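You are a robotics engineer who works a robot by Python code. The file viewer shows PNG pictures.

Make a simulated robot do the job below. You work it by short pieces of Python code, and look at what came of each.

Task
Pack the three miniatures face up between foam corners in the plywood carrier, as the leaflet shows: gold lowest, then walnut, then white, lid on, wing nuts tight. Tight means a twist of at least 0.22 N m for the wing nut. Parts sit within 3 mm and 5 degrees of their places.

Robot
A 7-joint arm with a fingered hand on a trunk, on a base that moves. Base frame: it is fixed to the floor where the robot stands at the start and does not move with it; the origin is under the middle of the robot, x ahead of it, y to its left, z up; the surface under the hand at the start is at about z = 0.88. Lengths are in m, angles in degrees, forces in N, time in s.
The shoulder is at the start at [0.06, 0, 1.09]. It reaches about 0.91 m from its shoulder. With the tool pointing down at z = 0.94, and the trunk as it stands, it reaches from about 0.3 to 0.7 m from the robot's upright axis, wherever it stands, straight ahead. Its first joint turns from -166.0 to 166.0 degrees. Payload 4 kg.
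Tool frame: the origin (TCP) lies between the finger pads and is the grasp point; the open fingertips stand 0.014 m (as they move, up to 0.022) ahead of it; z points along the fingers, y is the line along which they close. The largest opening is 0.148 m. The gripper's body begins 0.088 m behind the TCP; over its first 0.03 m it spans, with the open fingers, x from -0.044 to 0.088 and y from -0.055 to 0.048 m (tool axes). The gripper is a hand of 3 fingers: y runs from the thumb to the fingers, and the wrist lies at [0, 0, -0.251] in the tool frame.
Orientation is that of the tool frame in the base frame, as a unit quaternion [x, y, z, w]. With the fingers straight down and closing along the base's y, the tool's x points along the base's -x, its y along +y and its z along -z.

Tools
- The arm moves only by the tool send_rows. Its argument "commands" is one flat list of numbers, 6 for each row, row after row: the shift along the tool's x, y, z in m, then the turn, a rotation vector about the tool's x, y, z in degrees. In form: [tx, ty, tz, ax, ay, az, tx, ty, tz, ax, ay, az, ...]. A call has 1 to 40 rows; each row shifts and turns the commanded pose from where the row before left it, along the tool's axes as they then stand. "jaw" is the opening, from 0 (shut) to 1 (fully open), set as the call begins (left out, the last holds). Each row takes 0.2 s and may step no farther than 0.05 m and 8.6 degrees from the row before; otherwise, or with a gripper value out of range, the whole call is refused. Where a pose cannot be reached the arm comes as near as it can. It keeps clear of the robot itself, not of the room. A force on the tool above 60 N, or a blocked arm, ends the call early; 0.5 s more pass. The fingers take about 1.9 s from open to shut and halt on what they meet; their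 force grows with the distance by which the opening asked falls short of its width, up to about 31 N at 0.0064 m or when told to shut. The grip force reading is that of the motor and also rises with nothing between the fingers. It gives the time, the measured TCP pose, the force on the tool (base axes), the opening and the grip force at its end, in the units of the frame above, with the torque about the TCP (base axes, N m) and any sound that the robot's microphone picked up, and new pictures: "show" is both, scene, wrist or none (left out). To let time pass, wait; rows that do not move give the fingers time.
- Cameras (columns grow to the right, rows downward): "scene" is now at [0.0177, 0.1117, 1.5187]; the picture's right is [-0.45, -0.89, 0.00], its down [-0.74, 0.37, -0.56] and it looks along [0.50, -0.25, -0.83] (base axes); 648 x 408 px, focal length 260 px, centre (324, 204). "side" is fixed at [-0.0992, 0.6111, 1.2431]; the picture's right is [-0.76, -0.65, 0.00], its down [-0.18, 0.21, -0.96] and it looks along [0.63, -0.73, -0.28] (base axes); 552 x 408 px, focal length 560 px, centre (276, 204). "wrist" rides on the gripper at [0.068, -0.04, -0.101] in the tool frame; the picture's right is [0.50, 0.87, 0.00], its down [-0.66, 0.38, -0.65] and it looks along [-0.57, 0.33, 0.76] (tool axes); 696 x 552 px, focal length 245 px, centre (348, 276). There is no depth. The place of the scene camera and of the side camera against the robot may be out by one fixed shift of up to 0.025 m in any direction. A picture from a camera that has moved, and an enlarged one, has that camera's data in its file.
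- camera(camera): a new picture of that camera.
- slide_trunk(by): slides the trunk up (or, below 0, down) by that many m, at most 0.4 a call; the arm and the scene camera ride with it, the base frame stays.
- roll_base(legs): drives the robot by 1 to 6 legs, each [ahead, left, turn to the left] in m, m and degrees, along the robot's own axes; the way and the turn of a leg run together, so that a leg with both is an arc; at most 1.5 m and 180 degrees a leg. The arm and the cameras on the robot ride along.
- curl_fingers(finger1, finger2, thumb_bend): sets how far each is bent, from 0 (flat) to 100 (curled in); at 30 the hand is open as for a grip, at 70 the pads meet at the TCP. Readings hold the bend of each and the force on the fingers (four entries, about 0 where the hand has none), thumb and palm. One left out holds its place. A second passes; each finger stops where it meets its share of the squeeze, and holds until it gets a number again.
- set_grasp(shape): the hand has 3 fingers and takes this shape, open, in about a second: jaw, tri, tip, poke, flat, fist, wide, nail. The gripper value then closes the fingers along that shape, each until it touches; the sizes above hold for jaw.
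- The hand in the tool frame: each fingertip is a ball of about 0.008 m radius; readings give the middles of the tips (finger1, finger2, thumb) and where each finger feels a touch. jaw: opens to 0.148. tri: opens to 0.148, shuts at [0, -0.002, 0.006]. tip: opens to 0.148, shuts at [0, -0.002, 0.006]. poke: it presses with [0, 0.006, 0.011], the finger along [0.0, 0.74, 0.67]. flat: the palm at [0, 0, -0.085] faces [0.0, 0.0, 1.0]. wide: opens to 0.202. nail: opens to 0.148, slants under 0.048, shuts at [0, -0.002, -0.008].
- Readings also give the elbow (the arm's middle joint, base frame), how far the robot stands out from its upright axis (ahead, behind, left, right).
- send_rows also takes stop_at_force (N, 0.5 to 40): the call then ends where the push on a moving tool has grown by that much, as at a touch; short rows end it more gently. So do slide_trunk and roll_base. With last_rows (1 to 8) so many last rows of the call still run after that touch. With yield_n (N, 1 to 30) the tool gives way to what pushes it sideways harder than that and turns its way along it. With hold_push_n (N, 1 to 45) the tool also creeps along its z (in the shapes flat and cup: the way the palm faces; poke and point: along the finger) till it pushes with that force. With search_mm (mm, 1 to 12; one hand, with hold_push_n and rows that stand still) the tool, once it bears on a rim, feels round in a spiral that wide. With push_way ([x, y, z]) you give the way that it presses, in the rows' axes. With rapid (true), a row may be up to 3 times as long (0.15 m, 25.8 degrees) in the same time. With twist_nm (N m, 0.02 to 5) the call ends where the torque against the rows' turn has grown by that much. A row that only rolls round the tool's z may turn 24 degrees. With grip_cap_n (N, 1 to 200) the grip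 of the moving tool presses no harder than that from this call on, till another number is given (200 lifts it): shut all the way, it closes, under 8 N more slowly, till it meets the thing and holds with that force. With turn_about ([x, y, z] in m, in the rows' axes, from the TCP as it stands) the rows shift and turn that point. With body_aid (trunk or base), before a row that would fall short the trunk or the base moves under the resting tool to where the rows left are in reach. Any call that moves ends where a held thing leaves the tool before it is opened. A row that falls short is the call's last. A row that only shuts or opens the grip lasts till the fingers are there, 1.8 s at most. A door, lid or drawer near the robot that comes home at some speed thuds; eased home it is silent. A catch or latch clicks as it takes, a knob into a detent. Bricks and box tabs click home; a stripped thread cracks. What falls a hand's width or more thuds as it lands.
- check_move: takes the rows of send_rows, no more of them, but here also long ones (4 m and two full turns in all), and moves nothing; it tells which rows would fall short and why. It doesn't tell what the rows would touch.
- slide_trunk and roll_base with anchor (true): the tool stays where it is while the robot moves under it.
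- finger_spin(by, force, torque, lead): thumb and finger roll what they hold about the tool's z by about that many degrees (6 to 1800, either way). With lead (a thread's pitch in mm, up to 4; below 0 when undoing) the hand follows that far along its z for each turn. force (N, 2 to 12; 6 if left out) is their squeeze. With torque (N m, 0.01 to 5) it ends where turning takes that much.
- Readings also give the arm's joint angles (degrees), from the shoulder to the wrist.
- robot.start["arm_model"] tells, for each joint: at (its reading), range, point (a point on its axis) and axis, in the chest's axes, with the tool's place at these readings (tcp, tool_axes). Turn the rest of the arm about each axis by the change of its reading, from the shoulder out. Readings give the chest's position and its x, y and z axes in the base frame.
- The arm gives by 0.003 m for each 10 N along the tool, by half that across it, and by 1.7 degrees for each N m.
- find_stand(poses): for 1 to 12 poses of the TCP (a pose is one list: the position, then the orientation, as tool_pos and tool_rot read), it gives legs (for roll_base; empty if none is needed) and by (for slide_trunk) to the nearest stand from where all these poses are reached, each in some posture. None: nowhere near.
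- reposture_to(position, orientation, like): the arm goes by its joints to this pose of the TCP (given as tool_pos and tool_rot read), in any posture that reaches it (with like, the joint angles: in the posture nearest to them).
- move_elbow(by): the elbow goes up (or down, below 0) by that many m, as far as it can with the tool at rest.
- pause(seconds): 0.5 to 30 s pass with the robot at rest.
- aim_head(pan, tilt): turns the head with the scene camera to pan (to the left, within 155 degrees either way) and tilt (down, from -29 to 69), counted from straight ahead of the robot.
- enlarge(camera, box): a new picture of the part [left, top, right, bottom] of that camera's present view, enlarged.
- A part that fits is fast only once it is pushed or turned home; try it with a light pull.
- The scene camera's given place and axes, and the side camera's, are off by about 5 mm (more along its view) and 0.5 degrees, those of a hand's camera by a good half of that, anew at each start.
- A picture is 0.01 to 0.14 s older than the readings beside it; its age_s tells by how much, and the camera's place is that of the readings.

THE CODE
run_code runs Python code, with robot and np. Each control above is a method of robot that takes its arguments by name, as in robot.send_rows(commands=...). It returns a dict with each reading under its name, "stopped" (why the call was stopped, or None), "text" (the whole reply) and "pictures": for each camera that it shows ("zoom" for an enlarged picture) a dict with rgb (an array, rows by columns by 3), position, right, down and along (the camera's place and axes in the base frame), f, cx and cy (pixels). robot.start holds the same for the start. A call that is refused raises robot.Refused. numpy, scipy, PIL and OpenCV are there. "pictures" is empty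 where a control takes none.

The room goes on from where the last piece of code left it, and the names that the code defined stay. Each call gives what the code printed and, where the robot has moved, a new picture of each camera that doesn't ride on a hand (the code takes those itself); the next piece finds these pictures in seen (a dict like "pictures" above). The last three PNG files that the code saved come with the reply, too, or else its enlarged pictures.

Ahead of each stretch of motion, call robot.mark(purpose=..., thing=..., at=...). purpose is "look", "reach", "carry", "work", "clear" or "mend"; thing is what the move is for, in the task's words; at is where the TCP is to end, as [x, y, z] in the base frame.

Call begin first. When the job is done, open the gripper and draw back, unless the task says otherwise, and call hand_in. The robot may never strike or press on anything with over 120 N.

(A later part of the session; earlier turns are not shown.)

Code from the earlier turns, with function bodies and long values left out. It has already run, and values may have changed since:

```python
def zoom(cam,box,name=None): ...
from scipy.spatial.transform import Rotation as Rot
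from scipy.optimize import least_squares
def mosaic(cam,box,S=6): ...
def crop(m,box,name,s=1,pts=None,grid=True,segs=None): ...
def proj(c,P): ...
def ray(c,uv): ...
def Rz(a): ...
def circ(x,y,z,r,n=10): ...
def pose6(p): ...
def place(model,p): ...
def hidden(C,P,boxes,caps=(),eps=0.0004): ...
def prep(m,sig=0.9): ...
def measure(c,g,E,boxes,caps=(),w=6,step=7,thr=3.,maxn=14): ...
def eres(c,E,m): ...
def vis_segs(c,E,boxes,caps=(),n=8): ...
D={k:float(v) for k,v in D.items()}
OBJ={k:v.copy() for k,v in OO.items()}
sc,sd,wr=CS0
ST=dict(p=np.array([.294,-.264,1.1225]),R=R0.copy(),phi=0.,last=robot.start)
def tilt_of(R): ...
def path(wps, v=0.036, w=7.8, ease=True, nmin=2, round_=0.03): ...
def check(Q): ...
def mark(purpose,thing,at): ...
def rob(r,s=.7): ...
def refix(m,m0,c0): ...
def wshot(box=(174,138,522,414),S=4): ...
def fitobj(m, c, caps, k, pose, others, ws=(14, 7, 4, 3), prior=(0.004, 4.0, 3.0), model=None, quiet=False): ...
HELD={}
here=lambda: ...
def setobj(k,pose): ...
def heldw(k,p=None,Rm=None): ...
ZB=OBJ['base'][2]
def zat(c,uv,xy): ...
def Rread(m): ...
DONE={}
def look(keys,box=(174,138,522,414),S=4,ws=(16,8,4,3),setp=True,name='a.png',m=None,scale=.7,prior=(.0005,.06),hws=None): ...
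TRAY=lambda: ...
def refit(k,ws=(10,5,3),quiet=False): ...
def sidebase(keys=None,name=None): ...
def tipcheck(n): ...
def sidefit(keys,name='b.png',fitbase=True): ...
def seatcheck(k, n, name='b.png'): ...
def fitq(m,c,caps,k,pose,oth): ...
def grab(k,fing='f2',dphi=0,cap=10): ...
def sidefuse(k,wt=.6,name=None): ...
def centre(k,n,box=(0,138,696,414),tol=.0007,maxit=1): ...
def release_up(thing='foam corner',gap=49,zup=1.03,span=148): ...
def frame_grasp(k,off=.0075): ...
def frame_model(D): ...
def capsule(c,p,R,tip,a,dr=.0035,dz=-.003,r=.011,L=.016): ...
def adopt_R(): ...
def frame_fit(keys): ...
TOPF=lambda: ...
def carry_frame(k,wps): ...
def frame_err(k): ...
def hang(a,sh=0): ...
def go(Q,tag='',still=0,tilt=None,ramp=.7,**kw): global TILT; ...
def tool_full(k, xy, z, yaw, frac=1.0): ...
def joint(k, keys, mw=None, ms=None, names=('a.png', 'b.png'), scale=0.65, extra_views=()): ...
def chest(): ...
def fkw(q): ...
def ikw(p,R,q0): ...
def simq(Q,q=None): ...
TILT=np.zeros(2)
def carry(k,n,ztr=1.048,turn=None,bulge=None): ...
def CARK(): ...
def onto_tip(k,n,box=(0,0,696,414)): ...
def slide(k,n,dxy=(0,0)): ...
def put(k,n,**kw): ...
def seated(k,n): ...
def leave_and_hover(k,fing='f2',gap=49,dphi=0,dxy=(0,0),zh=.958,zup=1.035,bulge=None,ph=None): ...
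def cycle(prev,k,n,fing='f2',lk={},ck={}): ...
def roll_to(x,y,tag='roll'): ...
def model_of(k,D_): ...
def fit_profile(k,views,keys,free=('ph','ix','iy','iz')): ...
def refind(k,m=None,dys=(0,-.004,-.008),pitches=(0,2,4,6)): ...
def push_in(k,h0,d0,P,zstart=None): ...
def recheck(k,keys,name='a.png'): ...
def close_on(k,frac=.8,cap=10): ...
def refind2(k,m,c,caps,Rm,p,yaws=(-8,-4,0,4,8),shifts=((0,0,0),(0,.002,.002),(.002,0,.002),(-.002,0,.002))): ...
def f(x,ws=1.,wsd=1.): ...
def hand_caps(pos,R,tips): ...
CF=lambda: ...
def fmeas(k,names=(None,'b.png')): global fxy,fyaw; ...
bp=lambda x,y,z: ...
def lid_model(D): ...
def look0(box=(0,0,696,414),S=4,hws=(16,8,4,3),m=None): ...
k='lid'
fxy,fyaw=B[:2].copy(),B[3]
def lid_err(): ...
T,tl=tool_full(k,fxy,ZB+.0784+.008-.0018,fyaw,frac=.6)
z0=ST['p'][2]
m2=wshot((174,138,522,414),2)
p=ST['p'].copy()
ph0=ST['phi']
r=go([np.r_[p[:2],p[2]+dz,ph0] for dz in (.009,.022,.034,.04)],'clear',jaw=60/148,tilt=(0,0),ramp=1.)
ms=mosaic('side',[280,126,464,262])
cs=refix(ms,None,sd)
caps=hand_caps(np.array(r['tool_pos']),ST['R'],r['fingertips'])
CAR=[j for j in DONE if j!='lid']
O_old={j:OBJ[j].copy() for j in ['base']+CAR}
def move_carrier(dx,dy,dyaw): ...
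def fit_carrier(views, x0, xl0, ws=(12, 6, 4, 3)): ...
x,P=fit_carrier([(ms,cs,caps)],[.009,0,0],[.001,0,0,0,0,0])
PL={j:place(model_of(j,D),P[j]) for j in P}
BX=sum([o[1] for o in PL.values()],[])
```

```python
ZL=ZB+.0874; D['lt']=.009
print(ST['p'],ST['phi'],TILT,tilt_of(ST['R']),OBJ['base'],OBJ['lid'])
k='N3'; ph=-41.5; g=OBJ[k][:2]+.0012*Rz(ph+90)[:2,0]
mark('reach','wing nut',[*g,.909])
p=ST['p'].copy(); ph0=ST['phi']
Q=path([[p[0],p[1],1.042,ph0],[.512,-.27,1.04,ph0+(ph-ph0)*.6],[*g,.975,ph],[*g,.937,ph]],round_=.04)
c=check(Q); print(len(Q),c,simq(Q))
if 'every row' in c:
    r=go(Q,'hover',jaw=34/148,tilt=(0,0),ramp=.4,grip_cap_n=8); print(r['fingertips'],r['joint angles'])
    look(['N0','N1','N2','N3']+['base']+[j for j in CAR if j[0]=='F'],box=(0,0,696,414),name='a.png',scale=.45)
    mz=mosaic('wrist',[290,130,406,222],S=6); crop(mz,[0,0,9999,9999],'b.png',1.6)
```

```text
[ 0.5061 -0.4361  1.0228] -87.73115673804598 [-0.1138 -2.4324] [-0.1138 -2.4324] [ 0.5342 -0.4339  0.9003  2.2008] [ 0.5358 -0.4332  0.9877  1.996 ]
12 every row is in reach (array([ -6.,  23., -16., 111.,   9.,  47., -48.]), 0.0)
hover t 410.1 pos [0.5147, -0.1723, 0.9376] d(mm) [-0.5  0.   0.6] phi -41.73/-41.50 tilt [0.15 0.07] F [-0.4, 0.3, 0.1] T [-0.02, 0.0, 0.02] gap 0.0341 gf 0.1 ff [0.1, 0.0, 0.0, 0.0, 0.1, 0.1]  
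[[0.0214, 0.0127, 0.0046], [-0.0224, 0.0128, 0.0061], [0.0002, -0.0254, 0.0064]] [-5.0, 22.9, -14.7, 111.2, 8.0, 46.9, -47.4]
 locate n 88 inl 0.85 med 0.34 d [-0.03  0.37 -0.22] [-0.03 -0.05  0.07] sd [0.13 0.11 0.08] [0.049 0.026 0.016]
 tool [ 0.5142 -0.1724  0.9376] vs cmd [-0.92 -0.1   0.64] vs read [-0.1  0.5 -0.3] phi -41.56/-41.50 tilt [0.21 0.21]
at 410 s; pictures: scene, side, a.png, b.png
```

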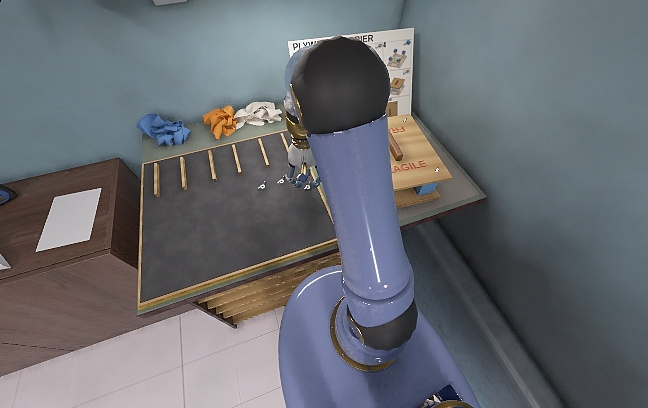

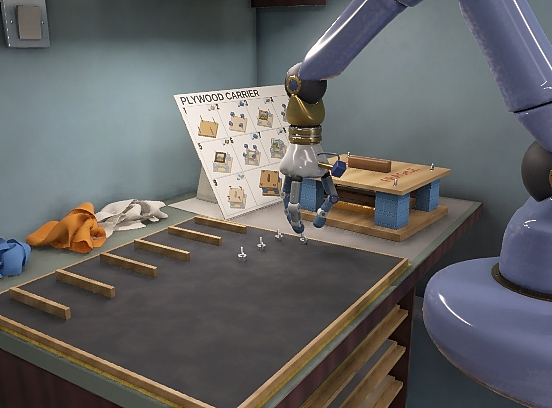

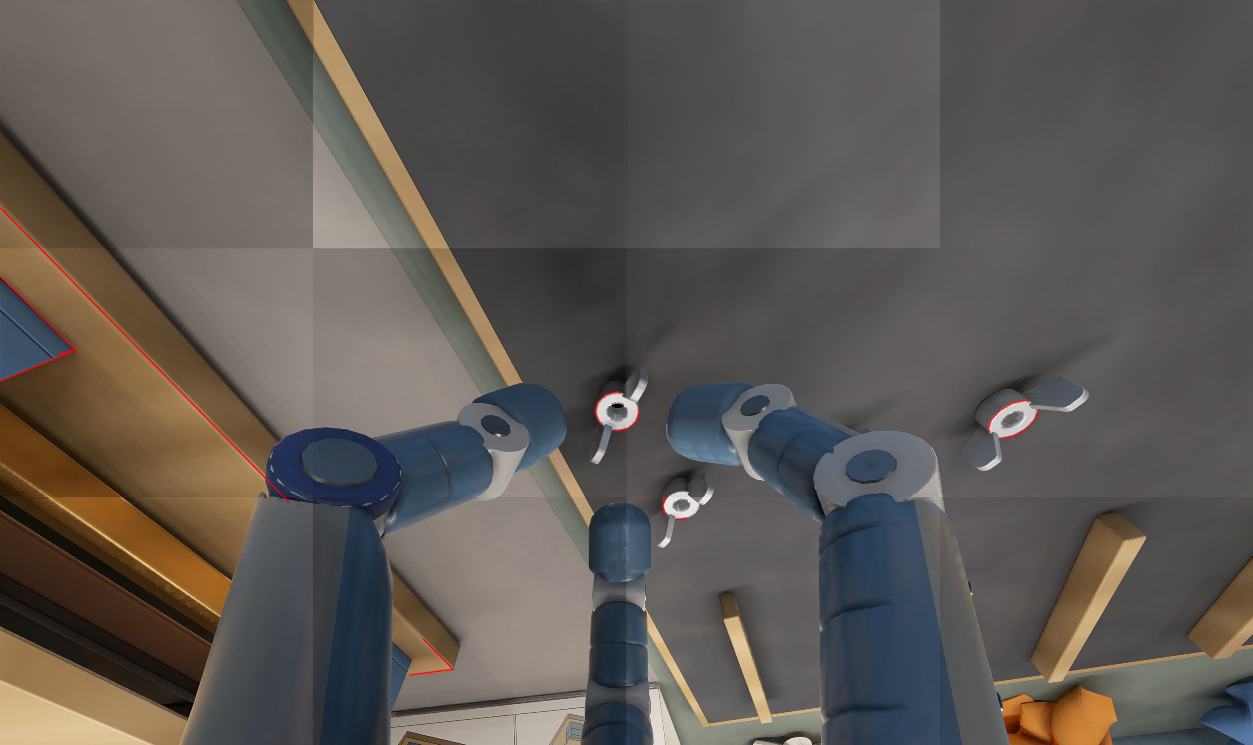

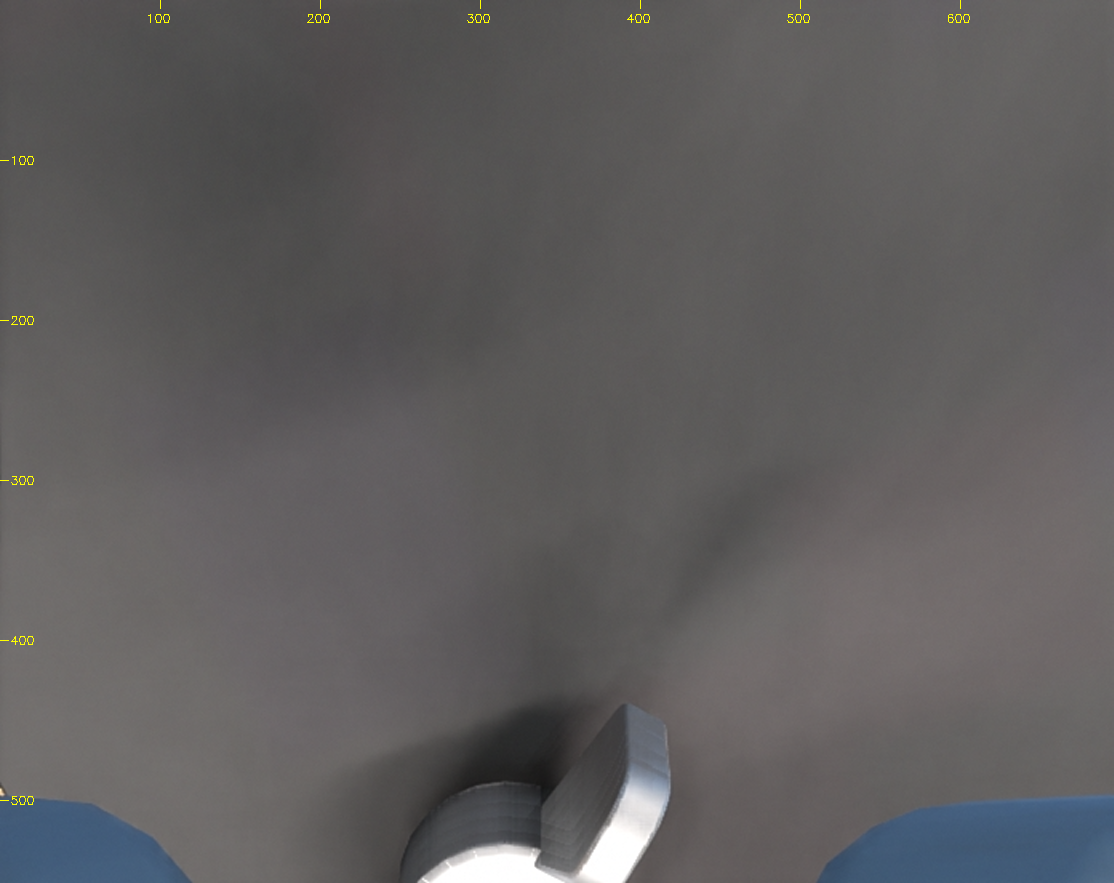

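```python
cw=ST['c']
m3=zoom('wrist',[290,185,406,277]); c3=refix(m3,None,cw); crop(m3,[150,50,520,480],'a.png',2.6)
m0=zoom('wrist',[510,185,626,277]); c0_=refix(m0,None,cw); crop(m0,[120,100,600,500],'b.png',2.6)
```

```text
at 410 s; pictures: a.png, b.png
```

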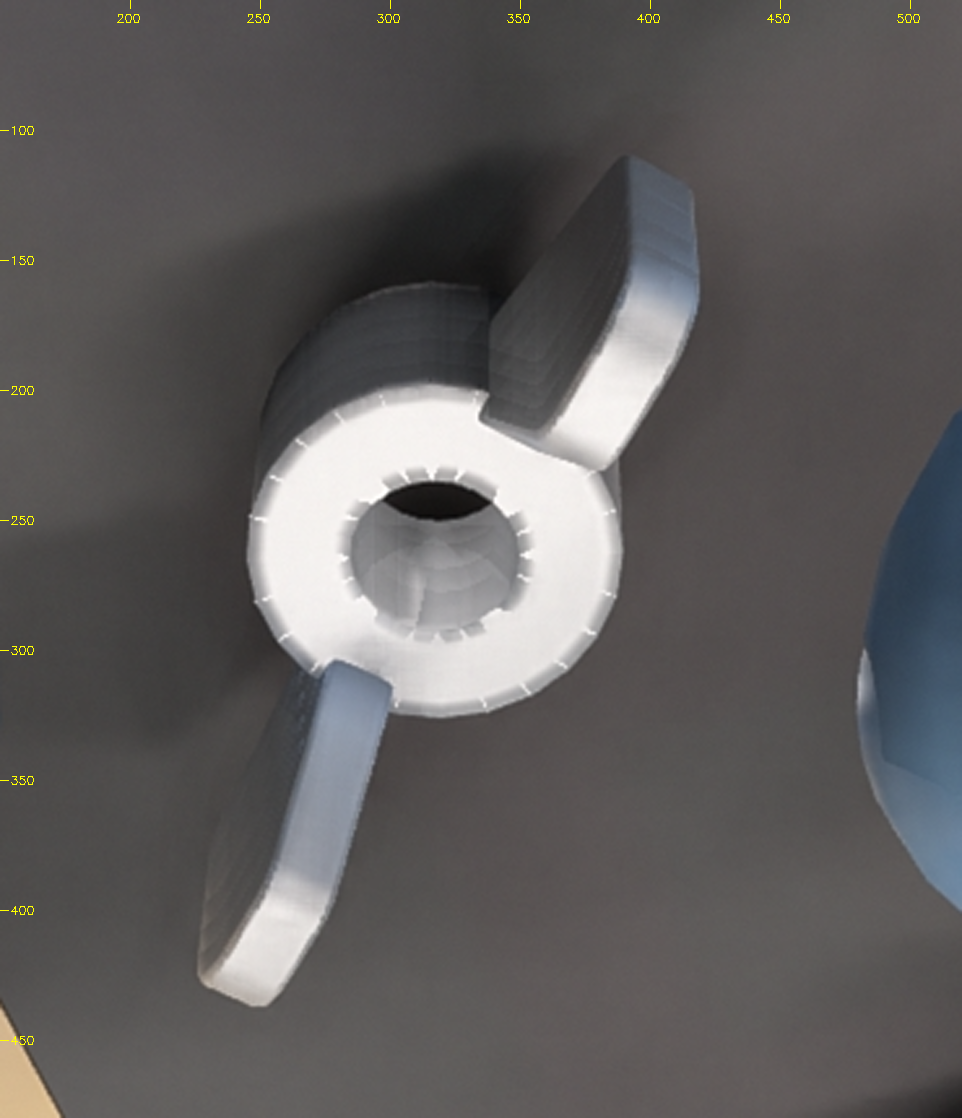

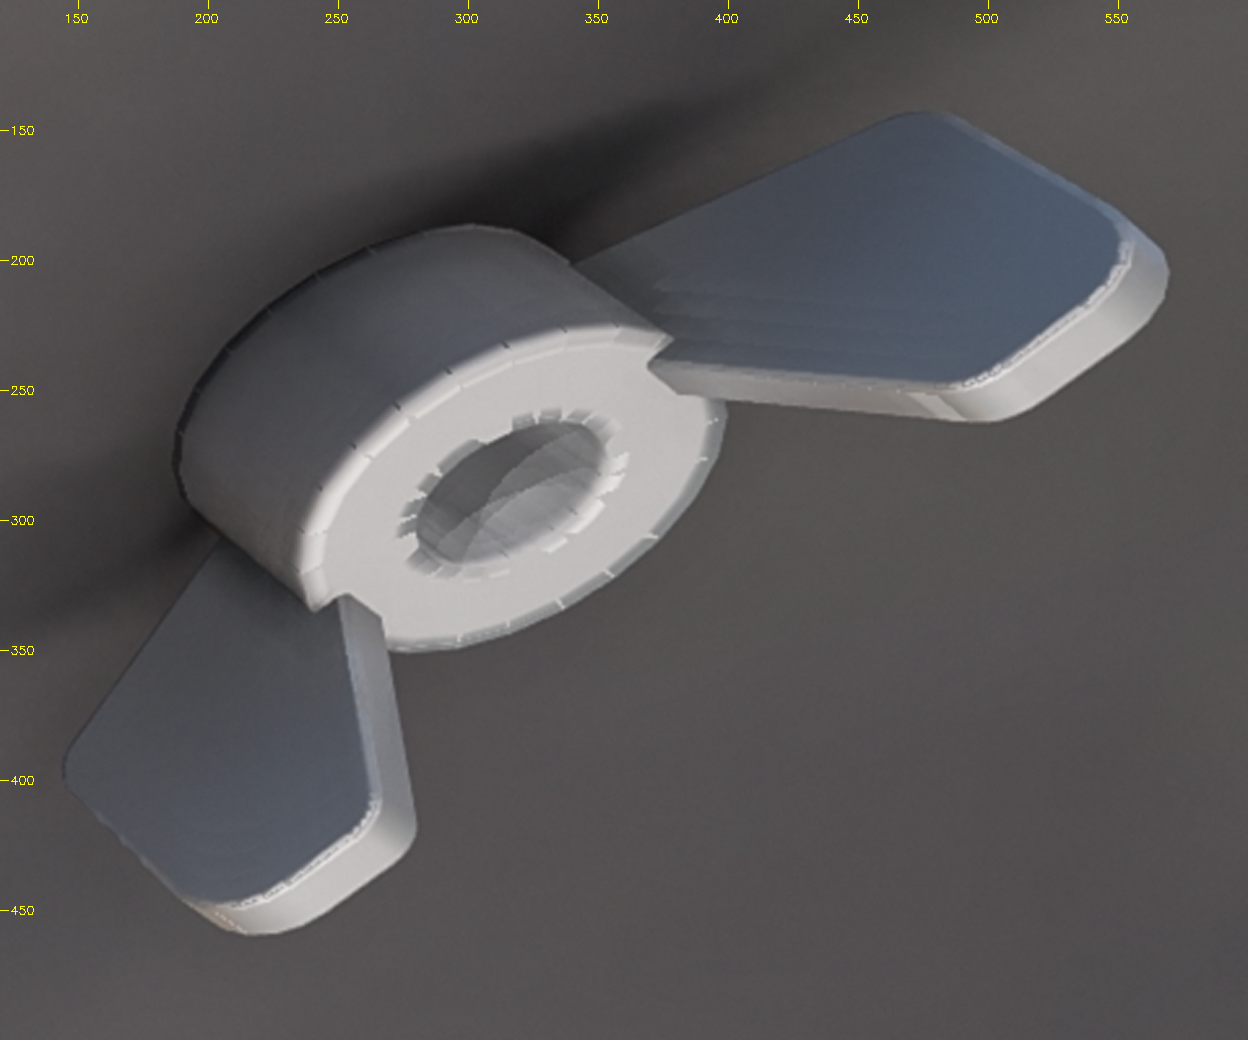

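```python
def onwing(c,uv,o,side=-.0015):
    R_,t_=pose6(o); d=R_.T@ray(c,np.array(uv)); C=R_.T@(c['C']-t_); return (C+d*(side-C[1])/d[1])*1e3
for yaw in (-41,-39,-37):
    o=np.r_[OBJ['N0'][:3],yaw]; print(yaw)
    for pts in ([(572,263),(925,108),(1135,235),(950,392),(650,368)],[(218,545),(60,765),(215,912),(380,810),(340,597)]):
        print([np.round(onwing(c0_,np.array(u)/2.6+[120,100],o)[[0,2]],1).tolist() for u in pts])
for u in [(645,172),(680,190),(218,985),(258,1003),(612,310),(690,330)]: pass
```

```text
-41
[[-7.4, -5.9], [-17.6, -1.2], [-17.5, 9.0], [-10.6, 9.7], [-6.0, 0.6]]
[[7.8, -5.9], [17.6, -1.9], [17.4, 8.9], [11.0, 9.7], [6.4, 0.2]]
-39
[[-7.4, -5.7], [-17.6, -0.7], [-17.5, 9.5], [-10.7, 10.0], [-6.1, 0.7]]
[[7.7, -6.2], [17.6, -2.4], [17.5, 8.4], [10.9, 9.4], [6.3, -0.0]]
-37
[[-7.5, -5.5], [-17.6, -0.1], [-17.5, 10.0], [-10.7, 10.3], [-6.1, 0.9]]
[[7.7, -6.4], [17.7, -3.0], [17.5, 7.9], [10.9, 9.1], [6.3, -0.2]]
at 410 s; pictures: none, as the robot has not moved
```

```python
from scipy.spatial import ConvexHull
_hid0=hidden
def hidden(C,P,boxes,caps=(),eps=0.0004):
    hid=_hid0(C,P,[b for b in boxes if b[0].ndim==1],caps,eps)
    for b,R,t in boxes:
        if b.ndim==1: continue
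        o=(C-t)@R; d=(P-C)@R; num=-(b[:,:3]@o+b[:,3]+.00012); den=d@b[:,:3].T; den=np.where(np.abs(den)<1e-12,1e-12,den); tt=num[None]/den
        t0=np.where(den<0,tt,-np.inf).max(1); t1=np.where(den>0,tt,np.inf).min(1); hid|=(t0<t1)&(t0<1)&(t1>0)
    return hid
WP=np.array([(6.2,-6.4),(17.6,-1.5),(17.5,9.0),(10.8,9.7),(6.2,.4)])*1e-3
def nut_model(D):
    E=circ(0,0,-.0004,.00755,16)+circ(0,0,-.0076,.00755,16)
    Bx=[(np.unique(np.round(ConvexHull(np.array([(.0075*np.cos(a),.0075*np.sin(a),z) for a in np.arange(16)*np.pi/8 for z in(-.0004,-.0076)])).equations,6),axis=0),np.eye(3))]
    for s in(-1,1):
        for y in(-.0014,.0014):
            for i,(a,b) in enumerate(((0,1),(1,2),(2,3),(3,4))):
                A_,B_=WP[a],WP[b]; u0,u1=((.15,.88),(.15,.85),(.2,.85),(.12,.95))[i]
                p0=A_+(B_-A_)*u0; p1=A_+(B_-A_)*u1; E.append(((s*p0[0],y,p0[1]),(s*p1[0],y,p1[1])))
        Bx.append((np.unique(np.round(ConvexHull(np.array([(s*x,y,z) for x,z in WP for y in(-.0014,.0014)])).equations,6),axis=0),np.eye(3)))
    return np.array(E,float),Bx
def nshot(P,cw=None):
    cw=cw or ST['c']; uv=(proj(cw,P)-[cw['cx'],cw['cy']])*ST['f0']/cw['f']+[348,276]
    l=float(np.clip(round(uv[0]-58),0,580)); t=float(np.clip(round(uv[1]-46),0,460)); m=zoom('wrist',[l,t,l+116,t+92]); return m,refix(m,None,cw)
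ST['f0']=m3['f']/6
def show(m,c,items,name,s=1.6,caps=(),box=(0,0,9999,9999)):
    PL=[place(model_of(k,D),ps) for k,ps in items]; BX=sum([o[1] for o in PL],[])
    crop(m,list(box),name,s,segs=sum([vis_segs(c,o[0],BX,caps,n=3) for o in PL],[]),grid=False)
ps=fitobj(m3,c3,[],'N3',pose6(OBJ['N3']),[],ws=(10,5,3),prior=(.002,5,.2)); show(m3,c3,[('N3',ps)],'a.png',2.4,box=(150,50,520,480)); print(ps[1])
z=OBJ['N3'][2]; ps2=fitobj(m3,c3,[],'N3',pose6(OBJ['N3']),[],ws=(10,5,3),prior=(.0003,5,.2)); setobj('N3',ps2); OBJ['N3'][2]=z; print(OBJ['N3'])
ps=fitobj(m0,c0_,[],'N0',pose6(OBJ['N0']),[],ws=(10,5,3),prior=(.002,5,.2)); show(m0,c0_,[('N0',ps)],'b.png',2.2,box=(120,100,600,500)); print(ps[1])
```

```text
fit N3 n 130 inl 0.74 d [-0.52  0.13  1.4 ] [-0.08  0.03  0.93] sd [0.17 0.04 0.32] [0.16 0.17 0.11]
[ 0.5138 -0.1731  0.9032]
 fit N3 n 126 inl 0.79 d [-0.03  0.01  0.48] [-0.16 -0.01  0.78] sd [0.12 0.03 0.22] [0.16 0.17 0.11]
[  0.5143  -0.1732   0.9018 -40.7187]
 fit N0 n 194 inl 0.53 d [-2.53 -2.98  3.52] [-0.01  0.03 -0.75] sd [0.14 0.17 0.19] [0.16 0.16 0.23]
[ 0.5422 -0.0409  0.9053]
at 410 s; pictures: a.png, b.png
```

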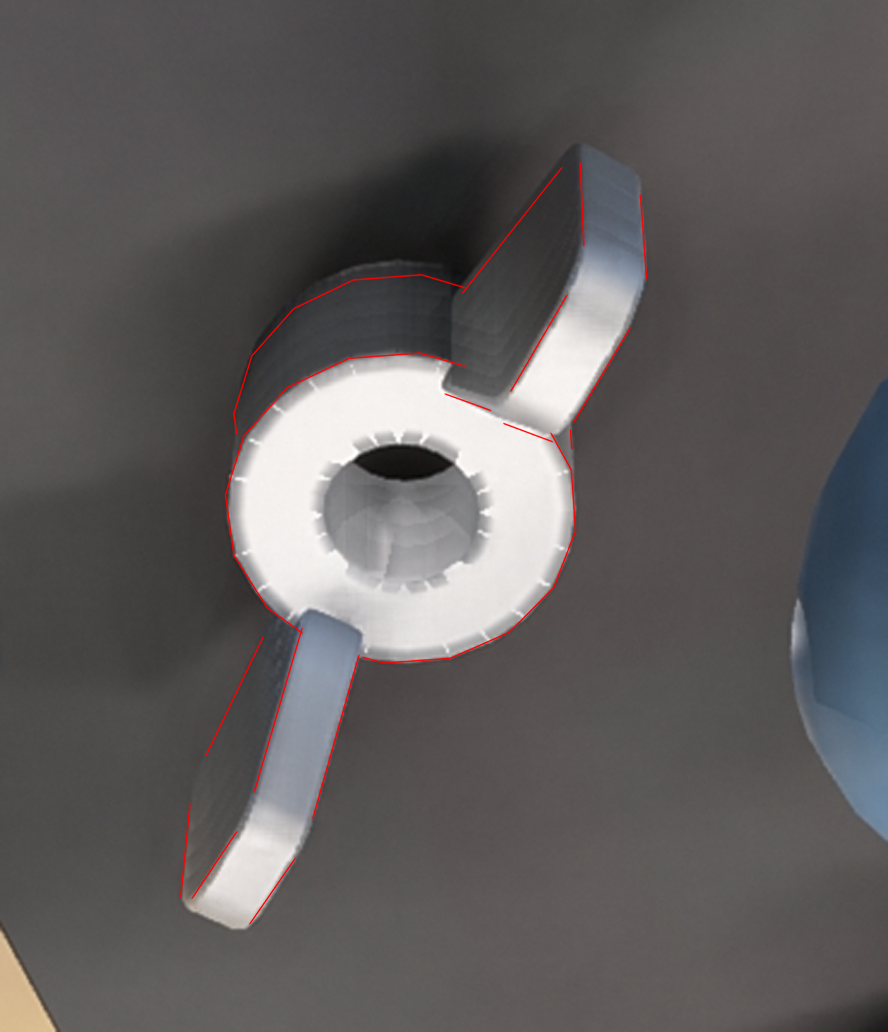

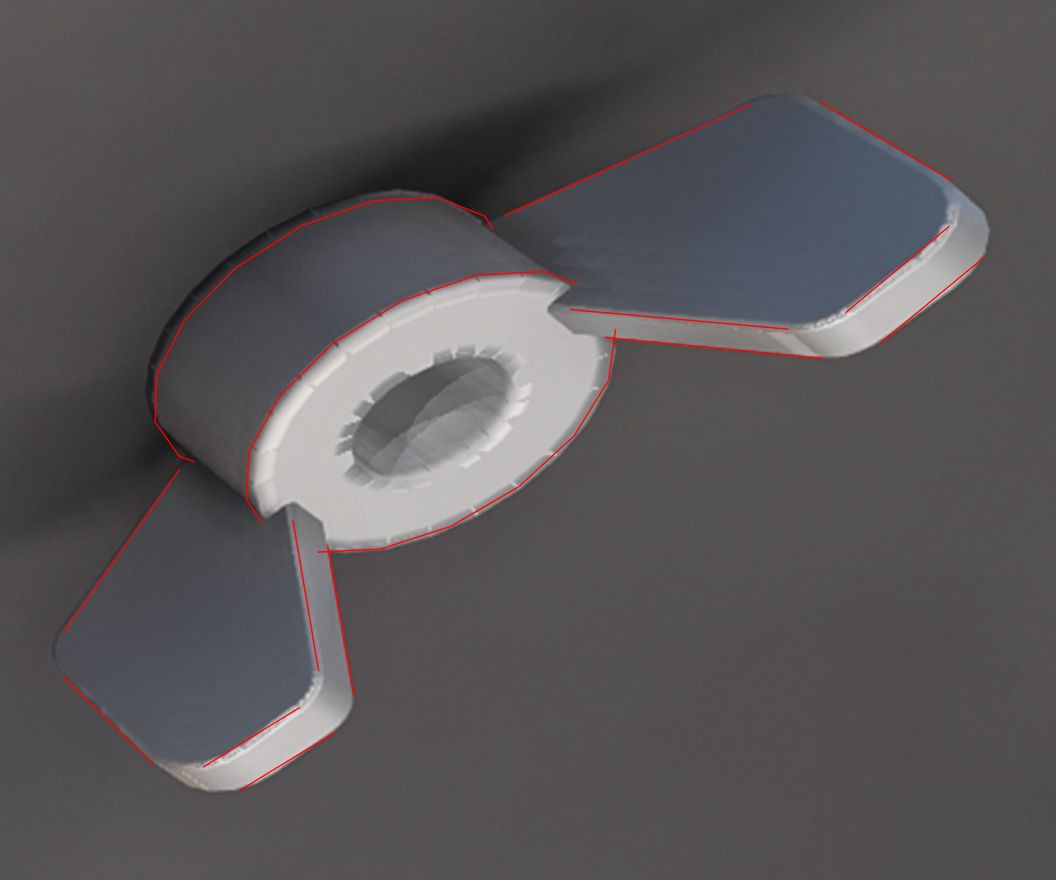

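```python
NP=np.array([7.6,-.4,-8.6,1.45, 6.2,-6.5, 17.7,-1.6, 17.6,9.0, 10.8,9.7, 6.2,.4])
def nut_geo(q,occ=True):
    q=q*1e-3; r,zt,zb,t=q[:4]; W=q[4:].reshape(5,2); rr=r/np.cos(np.pi/20)**.6
    E=circ(0,0,zt,rr,20)+circ(0,0,zb,rr,20); Bx=[]
    hull=lambda pts:(np.unique(np.round(ConvexHull(np.array(pts)).equations,6),axis=0),np.eye(3))
    if occ: Bx.append(hull([(r*np.cos(a),r*np.sin(a),z) for a in np.arange(20)*np.pi/10 for z in(zt,zb)]))
    for s in(-1,1):
        for y in(-t,t):
            for i in range(4):
                u0,u1=((.2,.88),(.15,.85),(.2,.85),(.12,.9))[i]; p0=W[i]+(W[i+1]-W[i])*u0; p1=W[i]+(W[i+1]-W[i])*u1; E.append(((s*p0[0],y,p0[1]),(s*p1[0],y,p1[1])))
        if occ: Bx.append(hull([(s*x,y,z) for x,z in W for y in(-t,t)]))
    return np.array(E,float),Bx
V=[(m3,c3,'N3'),(m0,c0_,'N0')]; x=np.r_[NP,np.zeros(6)]; x0=x.copy()
for w in (8,5,3,3):
    un=lambda x,i:OBJ[V[i][2]]+np.r_[x[14+3*i:16+3*i]*1e-3,0,x[16+3*i]]
    MS=[]
    for i,(m_,c_,j) in enumerate(V):
        E,Bx=place(nut_geo(x[:14]),un(x,i)); MS.append(measure(c_,prep(m_),E,Bx,[],w=w))
    def f(x):
        g_=nut_geo(x[:14],False)
        return np.r_[rob(np.concatenate([eres(V[i][1],place(g_,un(x,i))[0],MS[i]) for i in range(2)])),(x-x0)/np.r_[.5,.1,[.5]*12,[1,1,3]*2]]
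    s=least_squares(f,x); x=s.x
print(np.round(x,2),np.sqrt(np.mean(s.fun**2))); NP=x[:14].copy(); NG=nut_geo(NP)
def nut_model(D): return NG
for i,(m_,c_,j) in enumerate(V): OBJ[j]=un(x,i)
show(m3,c3,[('N3',OBJ['N3'])],'a.png',2.,box=(150,50,520,480)); show(m0,c0_,[('N0',OBJ['N0'])],'b.png',1.8,box=(120,100,600,500)); print(OBJ['N3'],OBJ['N0'])
```

```text
[ 7.55 -0.35 -9.06  1.46  6.32 -6.78 17.98 -1.85 17.97  9.33 11.12  9.65  6.45  0.27  0.26 -0.07  0.58  0.33  0.25 -0.8 ] 0.4429990530444875
[  0.5146  -0.1733   0.9018 -40.1347] [  0.5451  -0.0377   0.9018 -41.7714]
at 410 s; pictures: a.png, b.png
```

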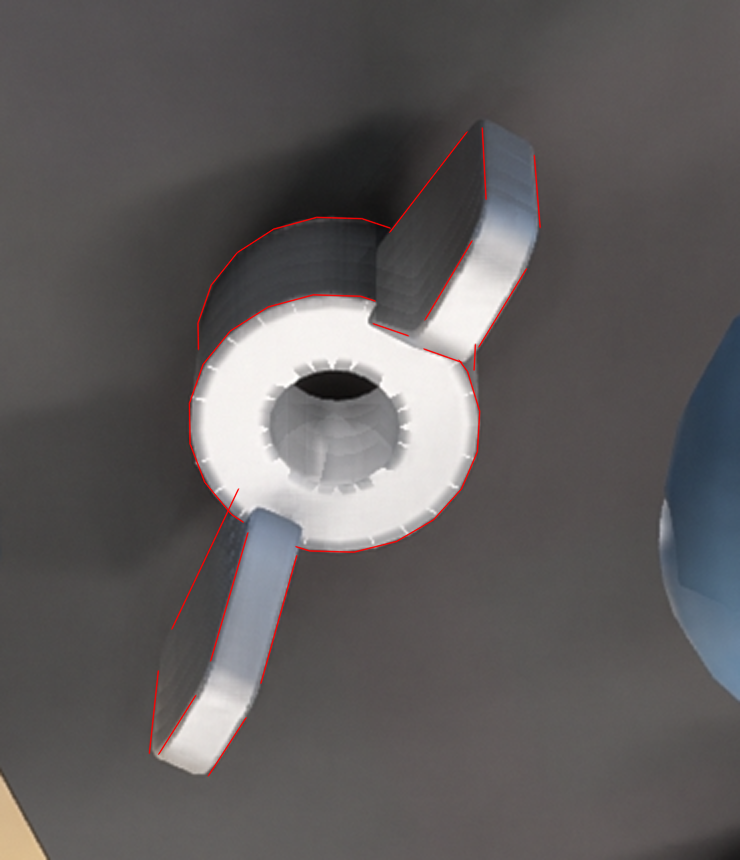

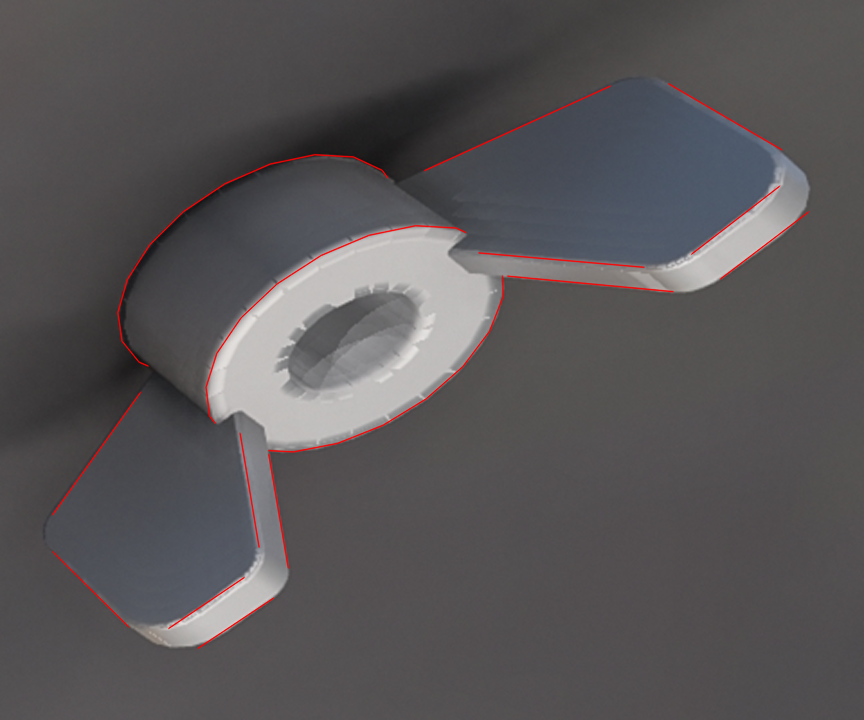

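```python
NH=.009
def nut_fit_free(k,name='a.png',prior=(.002,6,.3),ws=(24,12,6,3)):
    m,c=nshot(OBJ[k][:3]); caps=[(q,r_*.75) for q,r_ in ST['caps']]
    ps=fitobj(m,c,caps,k,pose6(OBJ[k]),[],ws=ws,prior=prior); show(m,c,[(k,ps)],name,1.6,caps); return ps
k='N3'; ph=OBJ[k][3]; g=OBJ[k][:2]+.0012*Rz(ph+90)[:2,0]; a=here(); T=np.r_[g,.9073,ph]
r=go([a+(T-a)*np.array([u,u,v,u]) for u,v in ((.6,.12),(1,.4),(1,.68),(1,.86),(1,.95),(1,1))],'down',stop_at_force=2.5)
look(['N0','N1','N2','N3']+['base']+[j for j in CAR if j[0]=='F'],box=(0,0,696,414),name=None); print((ST['pm'][:2]-g)*1e3,ST['pm'][2])
ms=zoom('side',[258,195,350,263]); crop(ms,[0,0,552,408],'b.png',2.,grid=False)
ps=nut_fit_free(k)
```

```text
down t 412.0 pos [0.5152, -0.1732, 0.9062] d(mm) [-0.2 -0.8 -1.1] phi -39.99/-40.13 tilt [0.15 0.07] F [0.0, -0.1, 1.1] T [-0.03, -0.02, -0.03] gap 0.0341 gf 0.0 ff [0.1, 0.7, 0.0, 0.0, 0.0, 0.0]  
 locate n 331 inl 0.79 med 0.43 d [0.29 0.57 0.25] [-0.08 -0.06 -0.04] sd [0.09 0.07 0.08] [0.048 0.026 0.013]
 tool [ 0.5153 -0.1724  0.9069] vs cmd [-0.06 -0.02 -0.35] vs read [0.2 0.7 0.1] phi -39.96/-40.13 tilt [0.21 0.18]
[-0.0623 -0.0212] 0.9069452961755061
 fit N3 n 148 inl 0.91 d [ 0.11 -0.05 -0.22] [ 0.04 -0.01  0.04] sd [0.13 0.03 0.19] [0.16 0.15 0.08]
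at 412 s; pictures: scene, side, b.png, a.png
```

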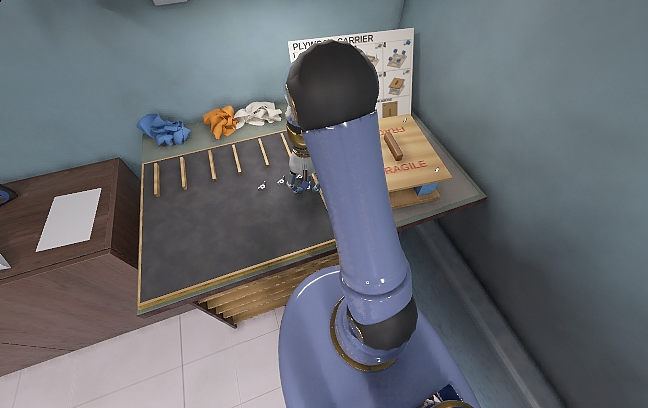

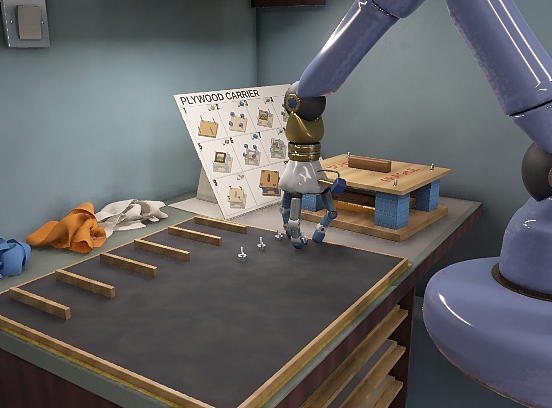

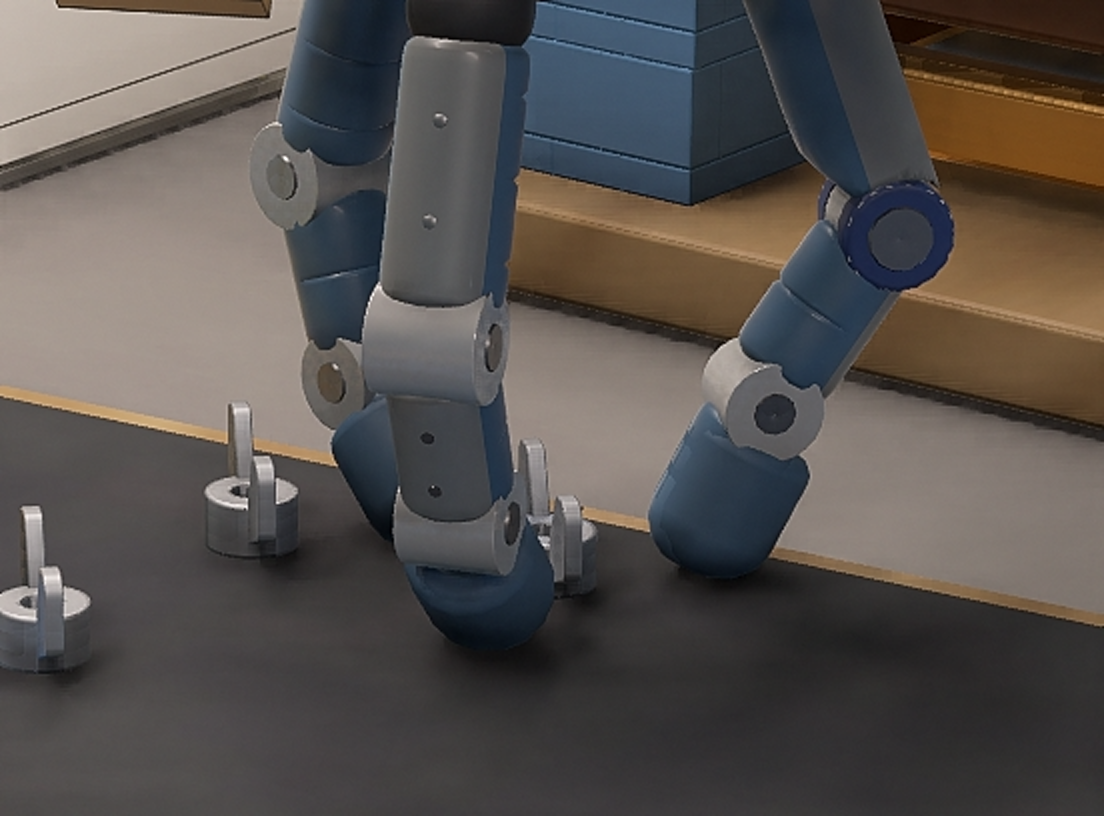

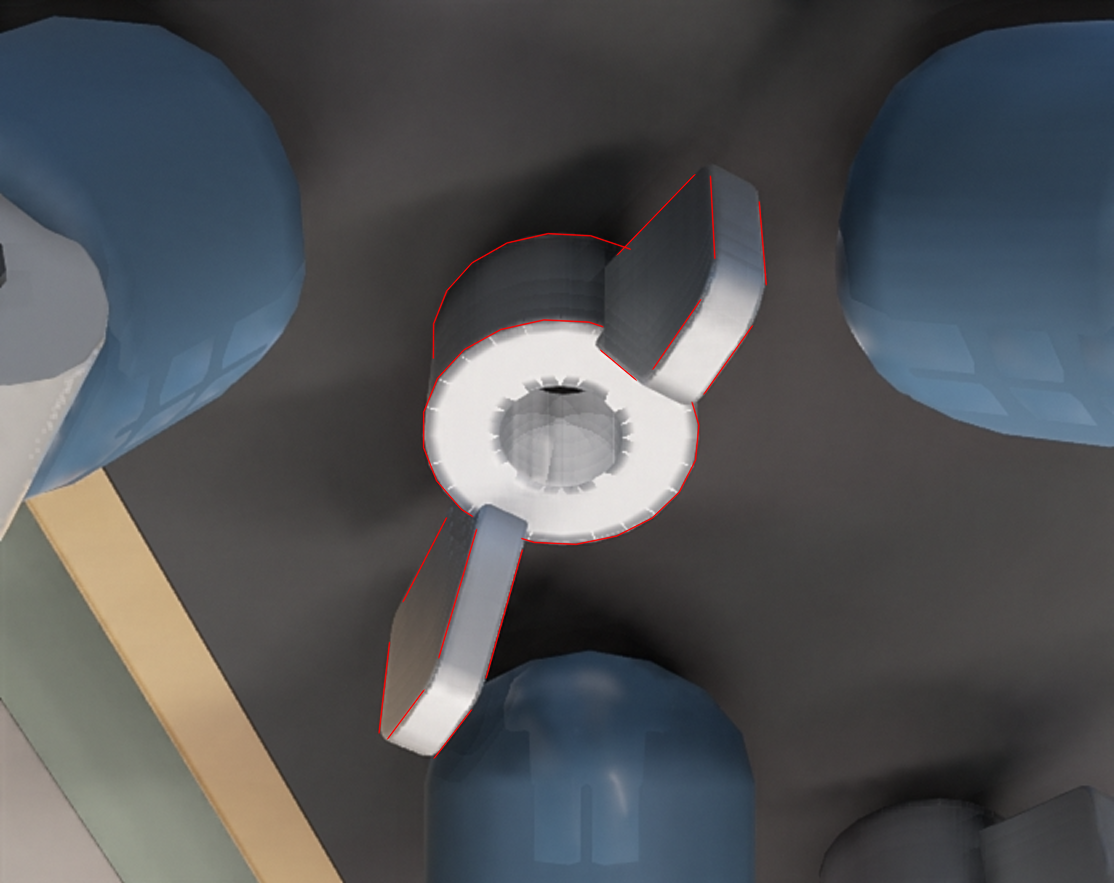

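```python
a=here()+[0,0,.001,0]
r=go([a,a],'close',jaw=0,grip_cap_n=8); print(r['bend'],r['fingertips'],r.get('touch'))
look(['N0','N1','N2']+['base']+[j for j in CAR if j[0]=='F'],box=(0,0,696,414),name=None)
ps=nut_fit_free(k,prior=(.002,6,5))
ms=zoom('side',[258,195,350,263]); crop(ms,[0,0,552,408],'b.png',2.,grid=False)
```

```text
close t 412.8 pos [0.5164, -0.1717, 0.908] d(mm) [1.1 0.7 0.1] phi -39.99/-40.13 tilt [0.15 0.07] F [0.1, -0.5, 0.2] T [0.03, 0.0, 0.0] gap 0.0133 gf 0.1 ff [0.4, 0.4, 0.0, 0.0, 1.0, 0.0]  
[65.0, 65.0, 67.0] [[0.0148, 0.0093, 0.0055], [-0.0135, 0.0079, 0.0056], [-0.0001, -0.0144, 0.0062]] [[0.0153, 0.0015, 0.006], [-0.0141, 0.0005, 0.0061], [-0.001, -0.0083, 0.0065]]
 locate n 222 inl 0.79 med 0.44 d [ 0.    0.11 -0.21] [-0.03 -0.04 -0.04] sd [0.12 0.12 0.09] [0.049 0.034 0.022]
 tool [ 0.5162 -0.1713  0.9078] vs cmd [ 0.93  1.08 -0.19] vs read [-0.   0.2 -0.3] phi -40.01/-40.13 tilt [0.2 0.2]
 fit N3 n 112 inl 0.87 d [0.99 1.63 0.16] [-0.08  0.12  0.21] sd [0.16 0.04 0.24] [0.23 0.19 0.1 ]
at 413 s; pictures: scene, side, a.png, b.png
```

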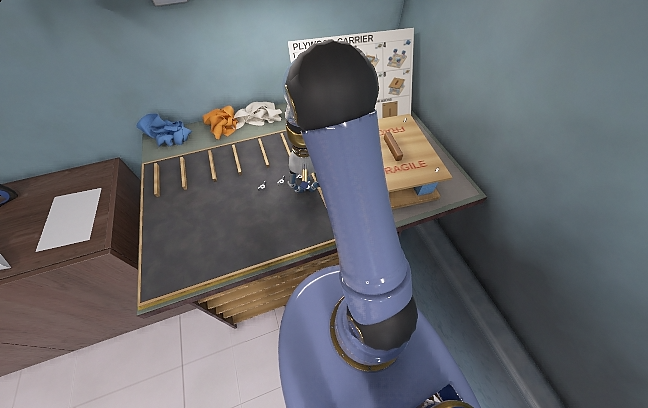

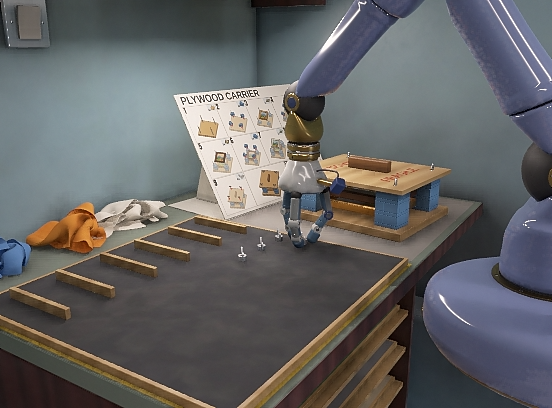

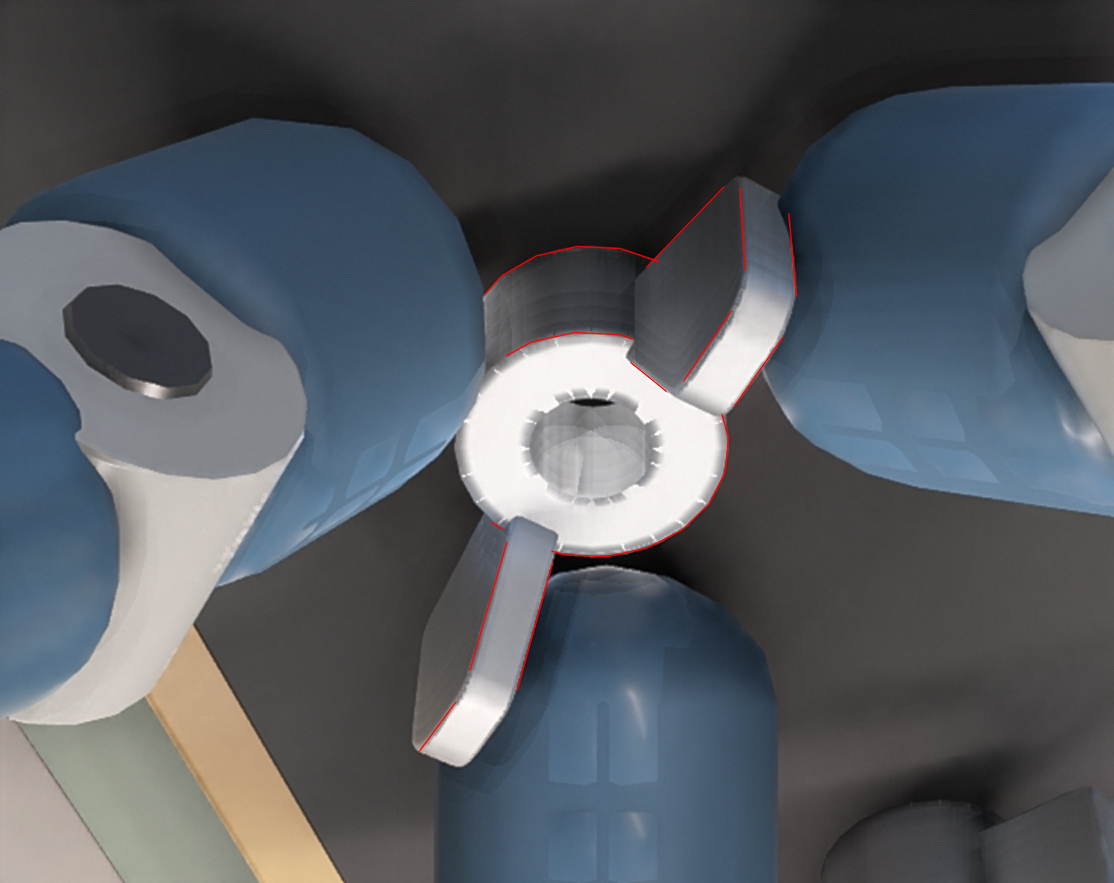

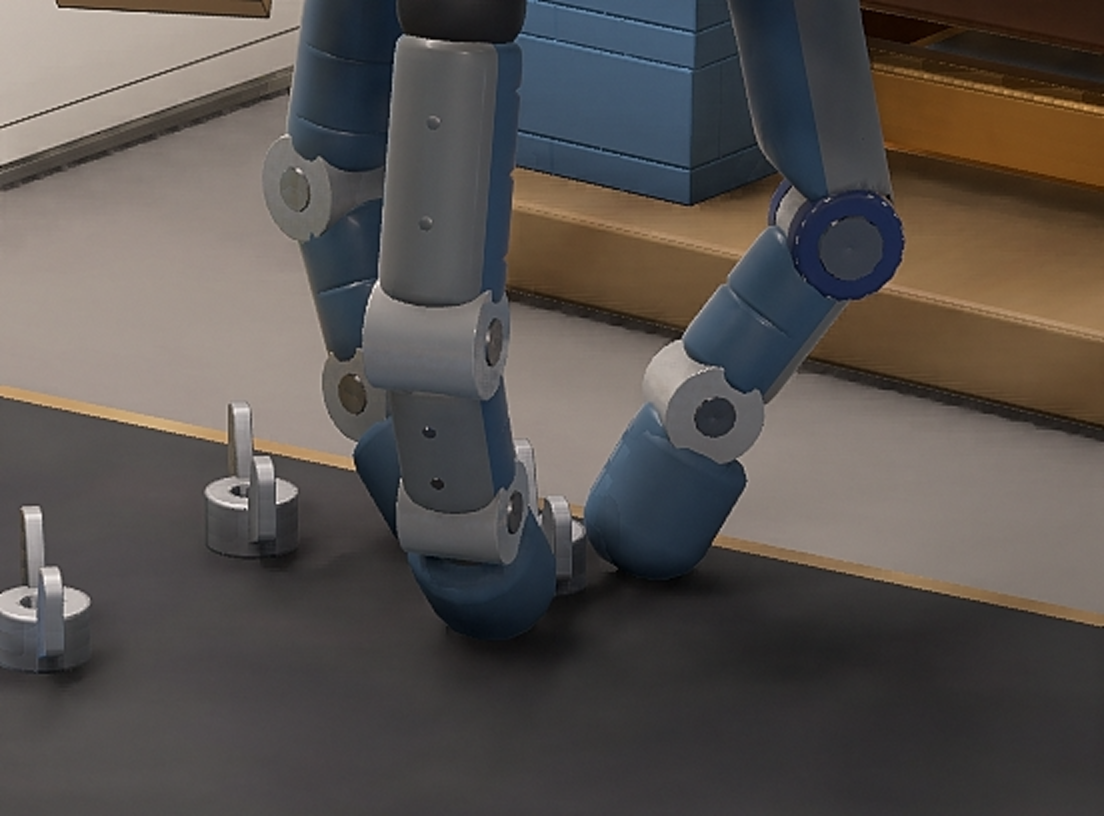

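```python
r=go([here()]*2,'grip',jaw=0); print(r['bend'],r['fingertips'],r.get('touch'))
look(['N0','N1','N2']+['base']+[j for j in CAR if j[0]=='F'],box=(0,0,696,414),name=None)
OBJ[k][:2]=ps[1][:2]; ps=nut_fit_free(k,prior=(.002,6,5))
```

```text
grip t 413.7 pos [0.5163, -0.1719, 0.9081] d(mm) [ 0.1 -0.6  0.3] phi -39.99/-40.13 tilt [0.15 0.07] F [-0.4, -0.5, 1.1] T [0.0, -0.01, -0.02] gap 0.0118 gf 7.7 ff [6.0, 7.5, 0.1, 0.0, 7.1, 0.0]  
[69.0, 67.0, 66.0] [[0.0093, 0.0058, 0.0048], [-0.0109, 0.0068, 0.0061], [-0.0001, -0.0135, 0.0052]] [[0.0041, 0.0023, 0.0057], [-0.0072, 0.0032, 0.0057], [-0.0014, -0.0085, 0.0072]]
 locate n 233 inl 0.79 med 0.49 d [ 0.09  0.29 -0.28] [-0.03 -0.03 -0.04] sd [0.12 0.12 0.09] [0.048 0.034 0.023]
 tool [ 0.5162 -0.1714  0.9078] vs cmd [-0.02 -0.05  0.03] vs read [ 0.1  0.4 -0.3] phi -40.02/-40.13 tilt [0.19 0.21]
 fit N3 n 32 inl 0.59 d [ 0.9  -0.48  1.58] [-0.59  2.46  3.53] sd [0.76 0.25 1.22] [0.62 0.44 0.71]
at 414 s; pictures: scene, side, a.png
```

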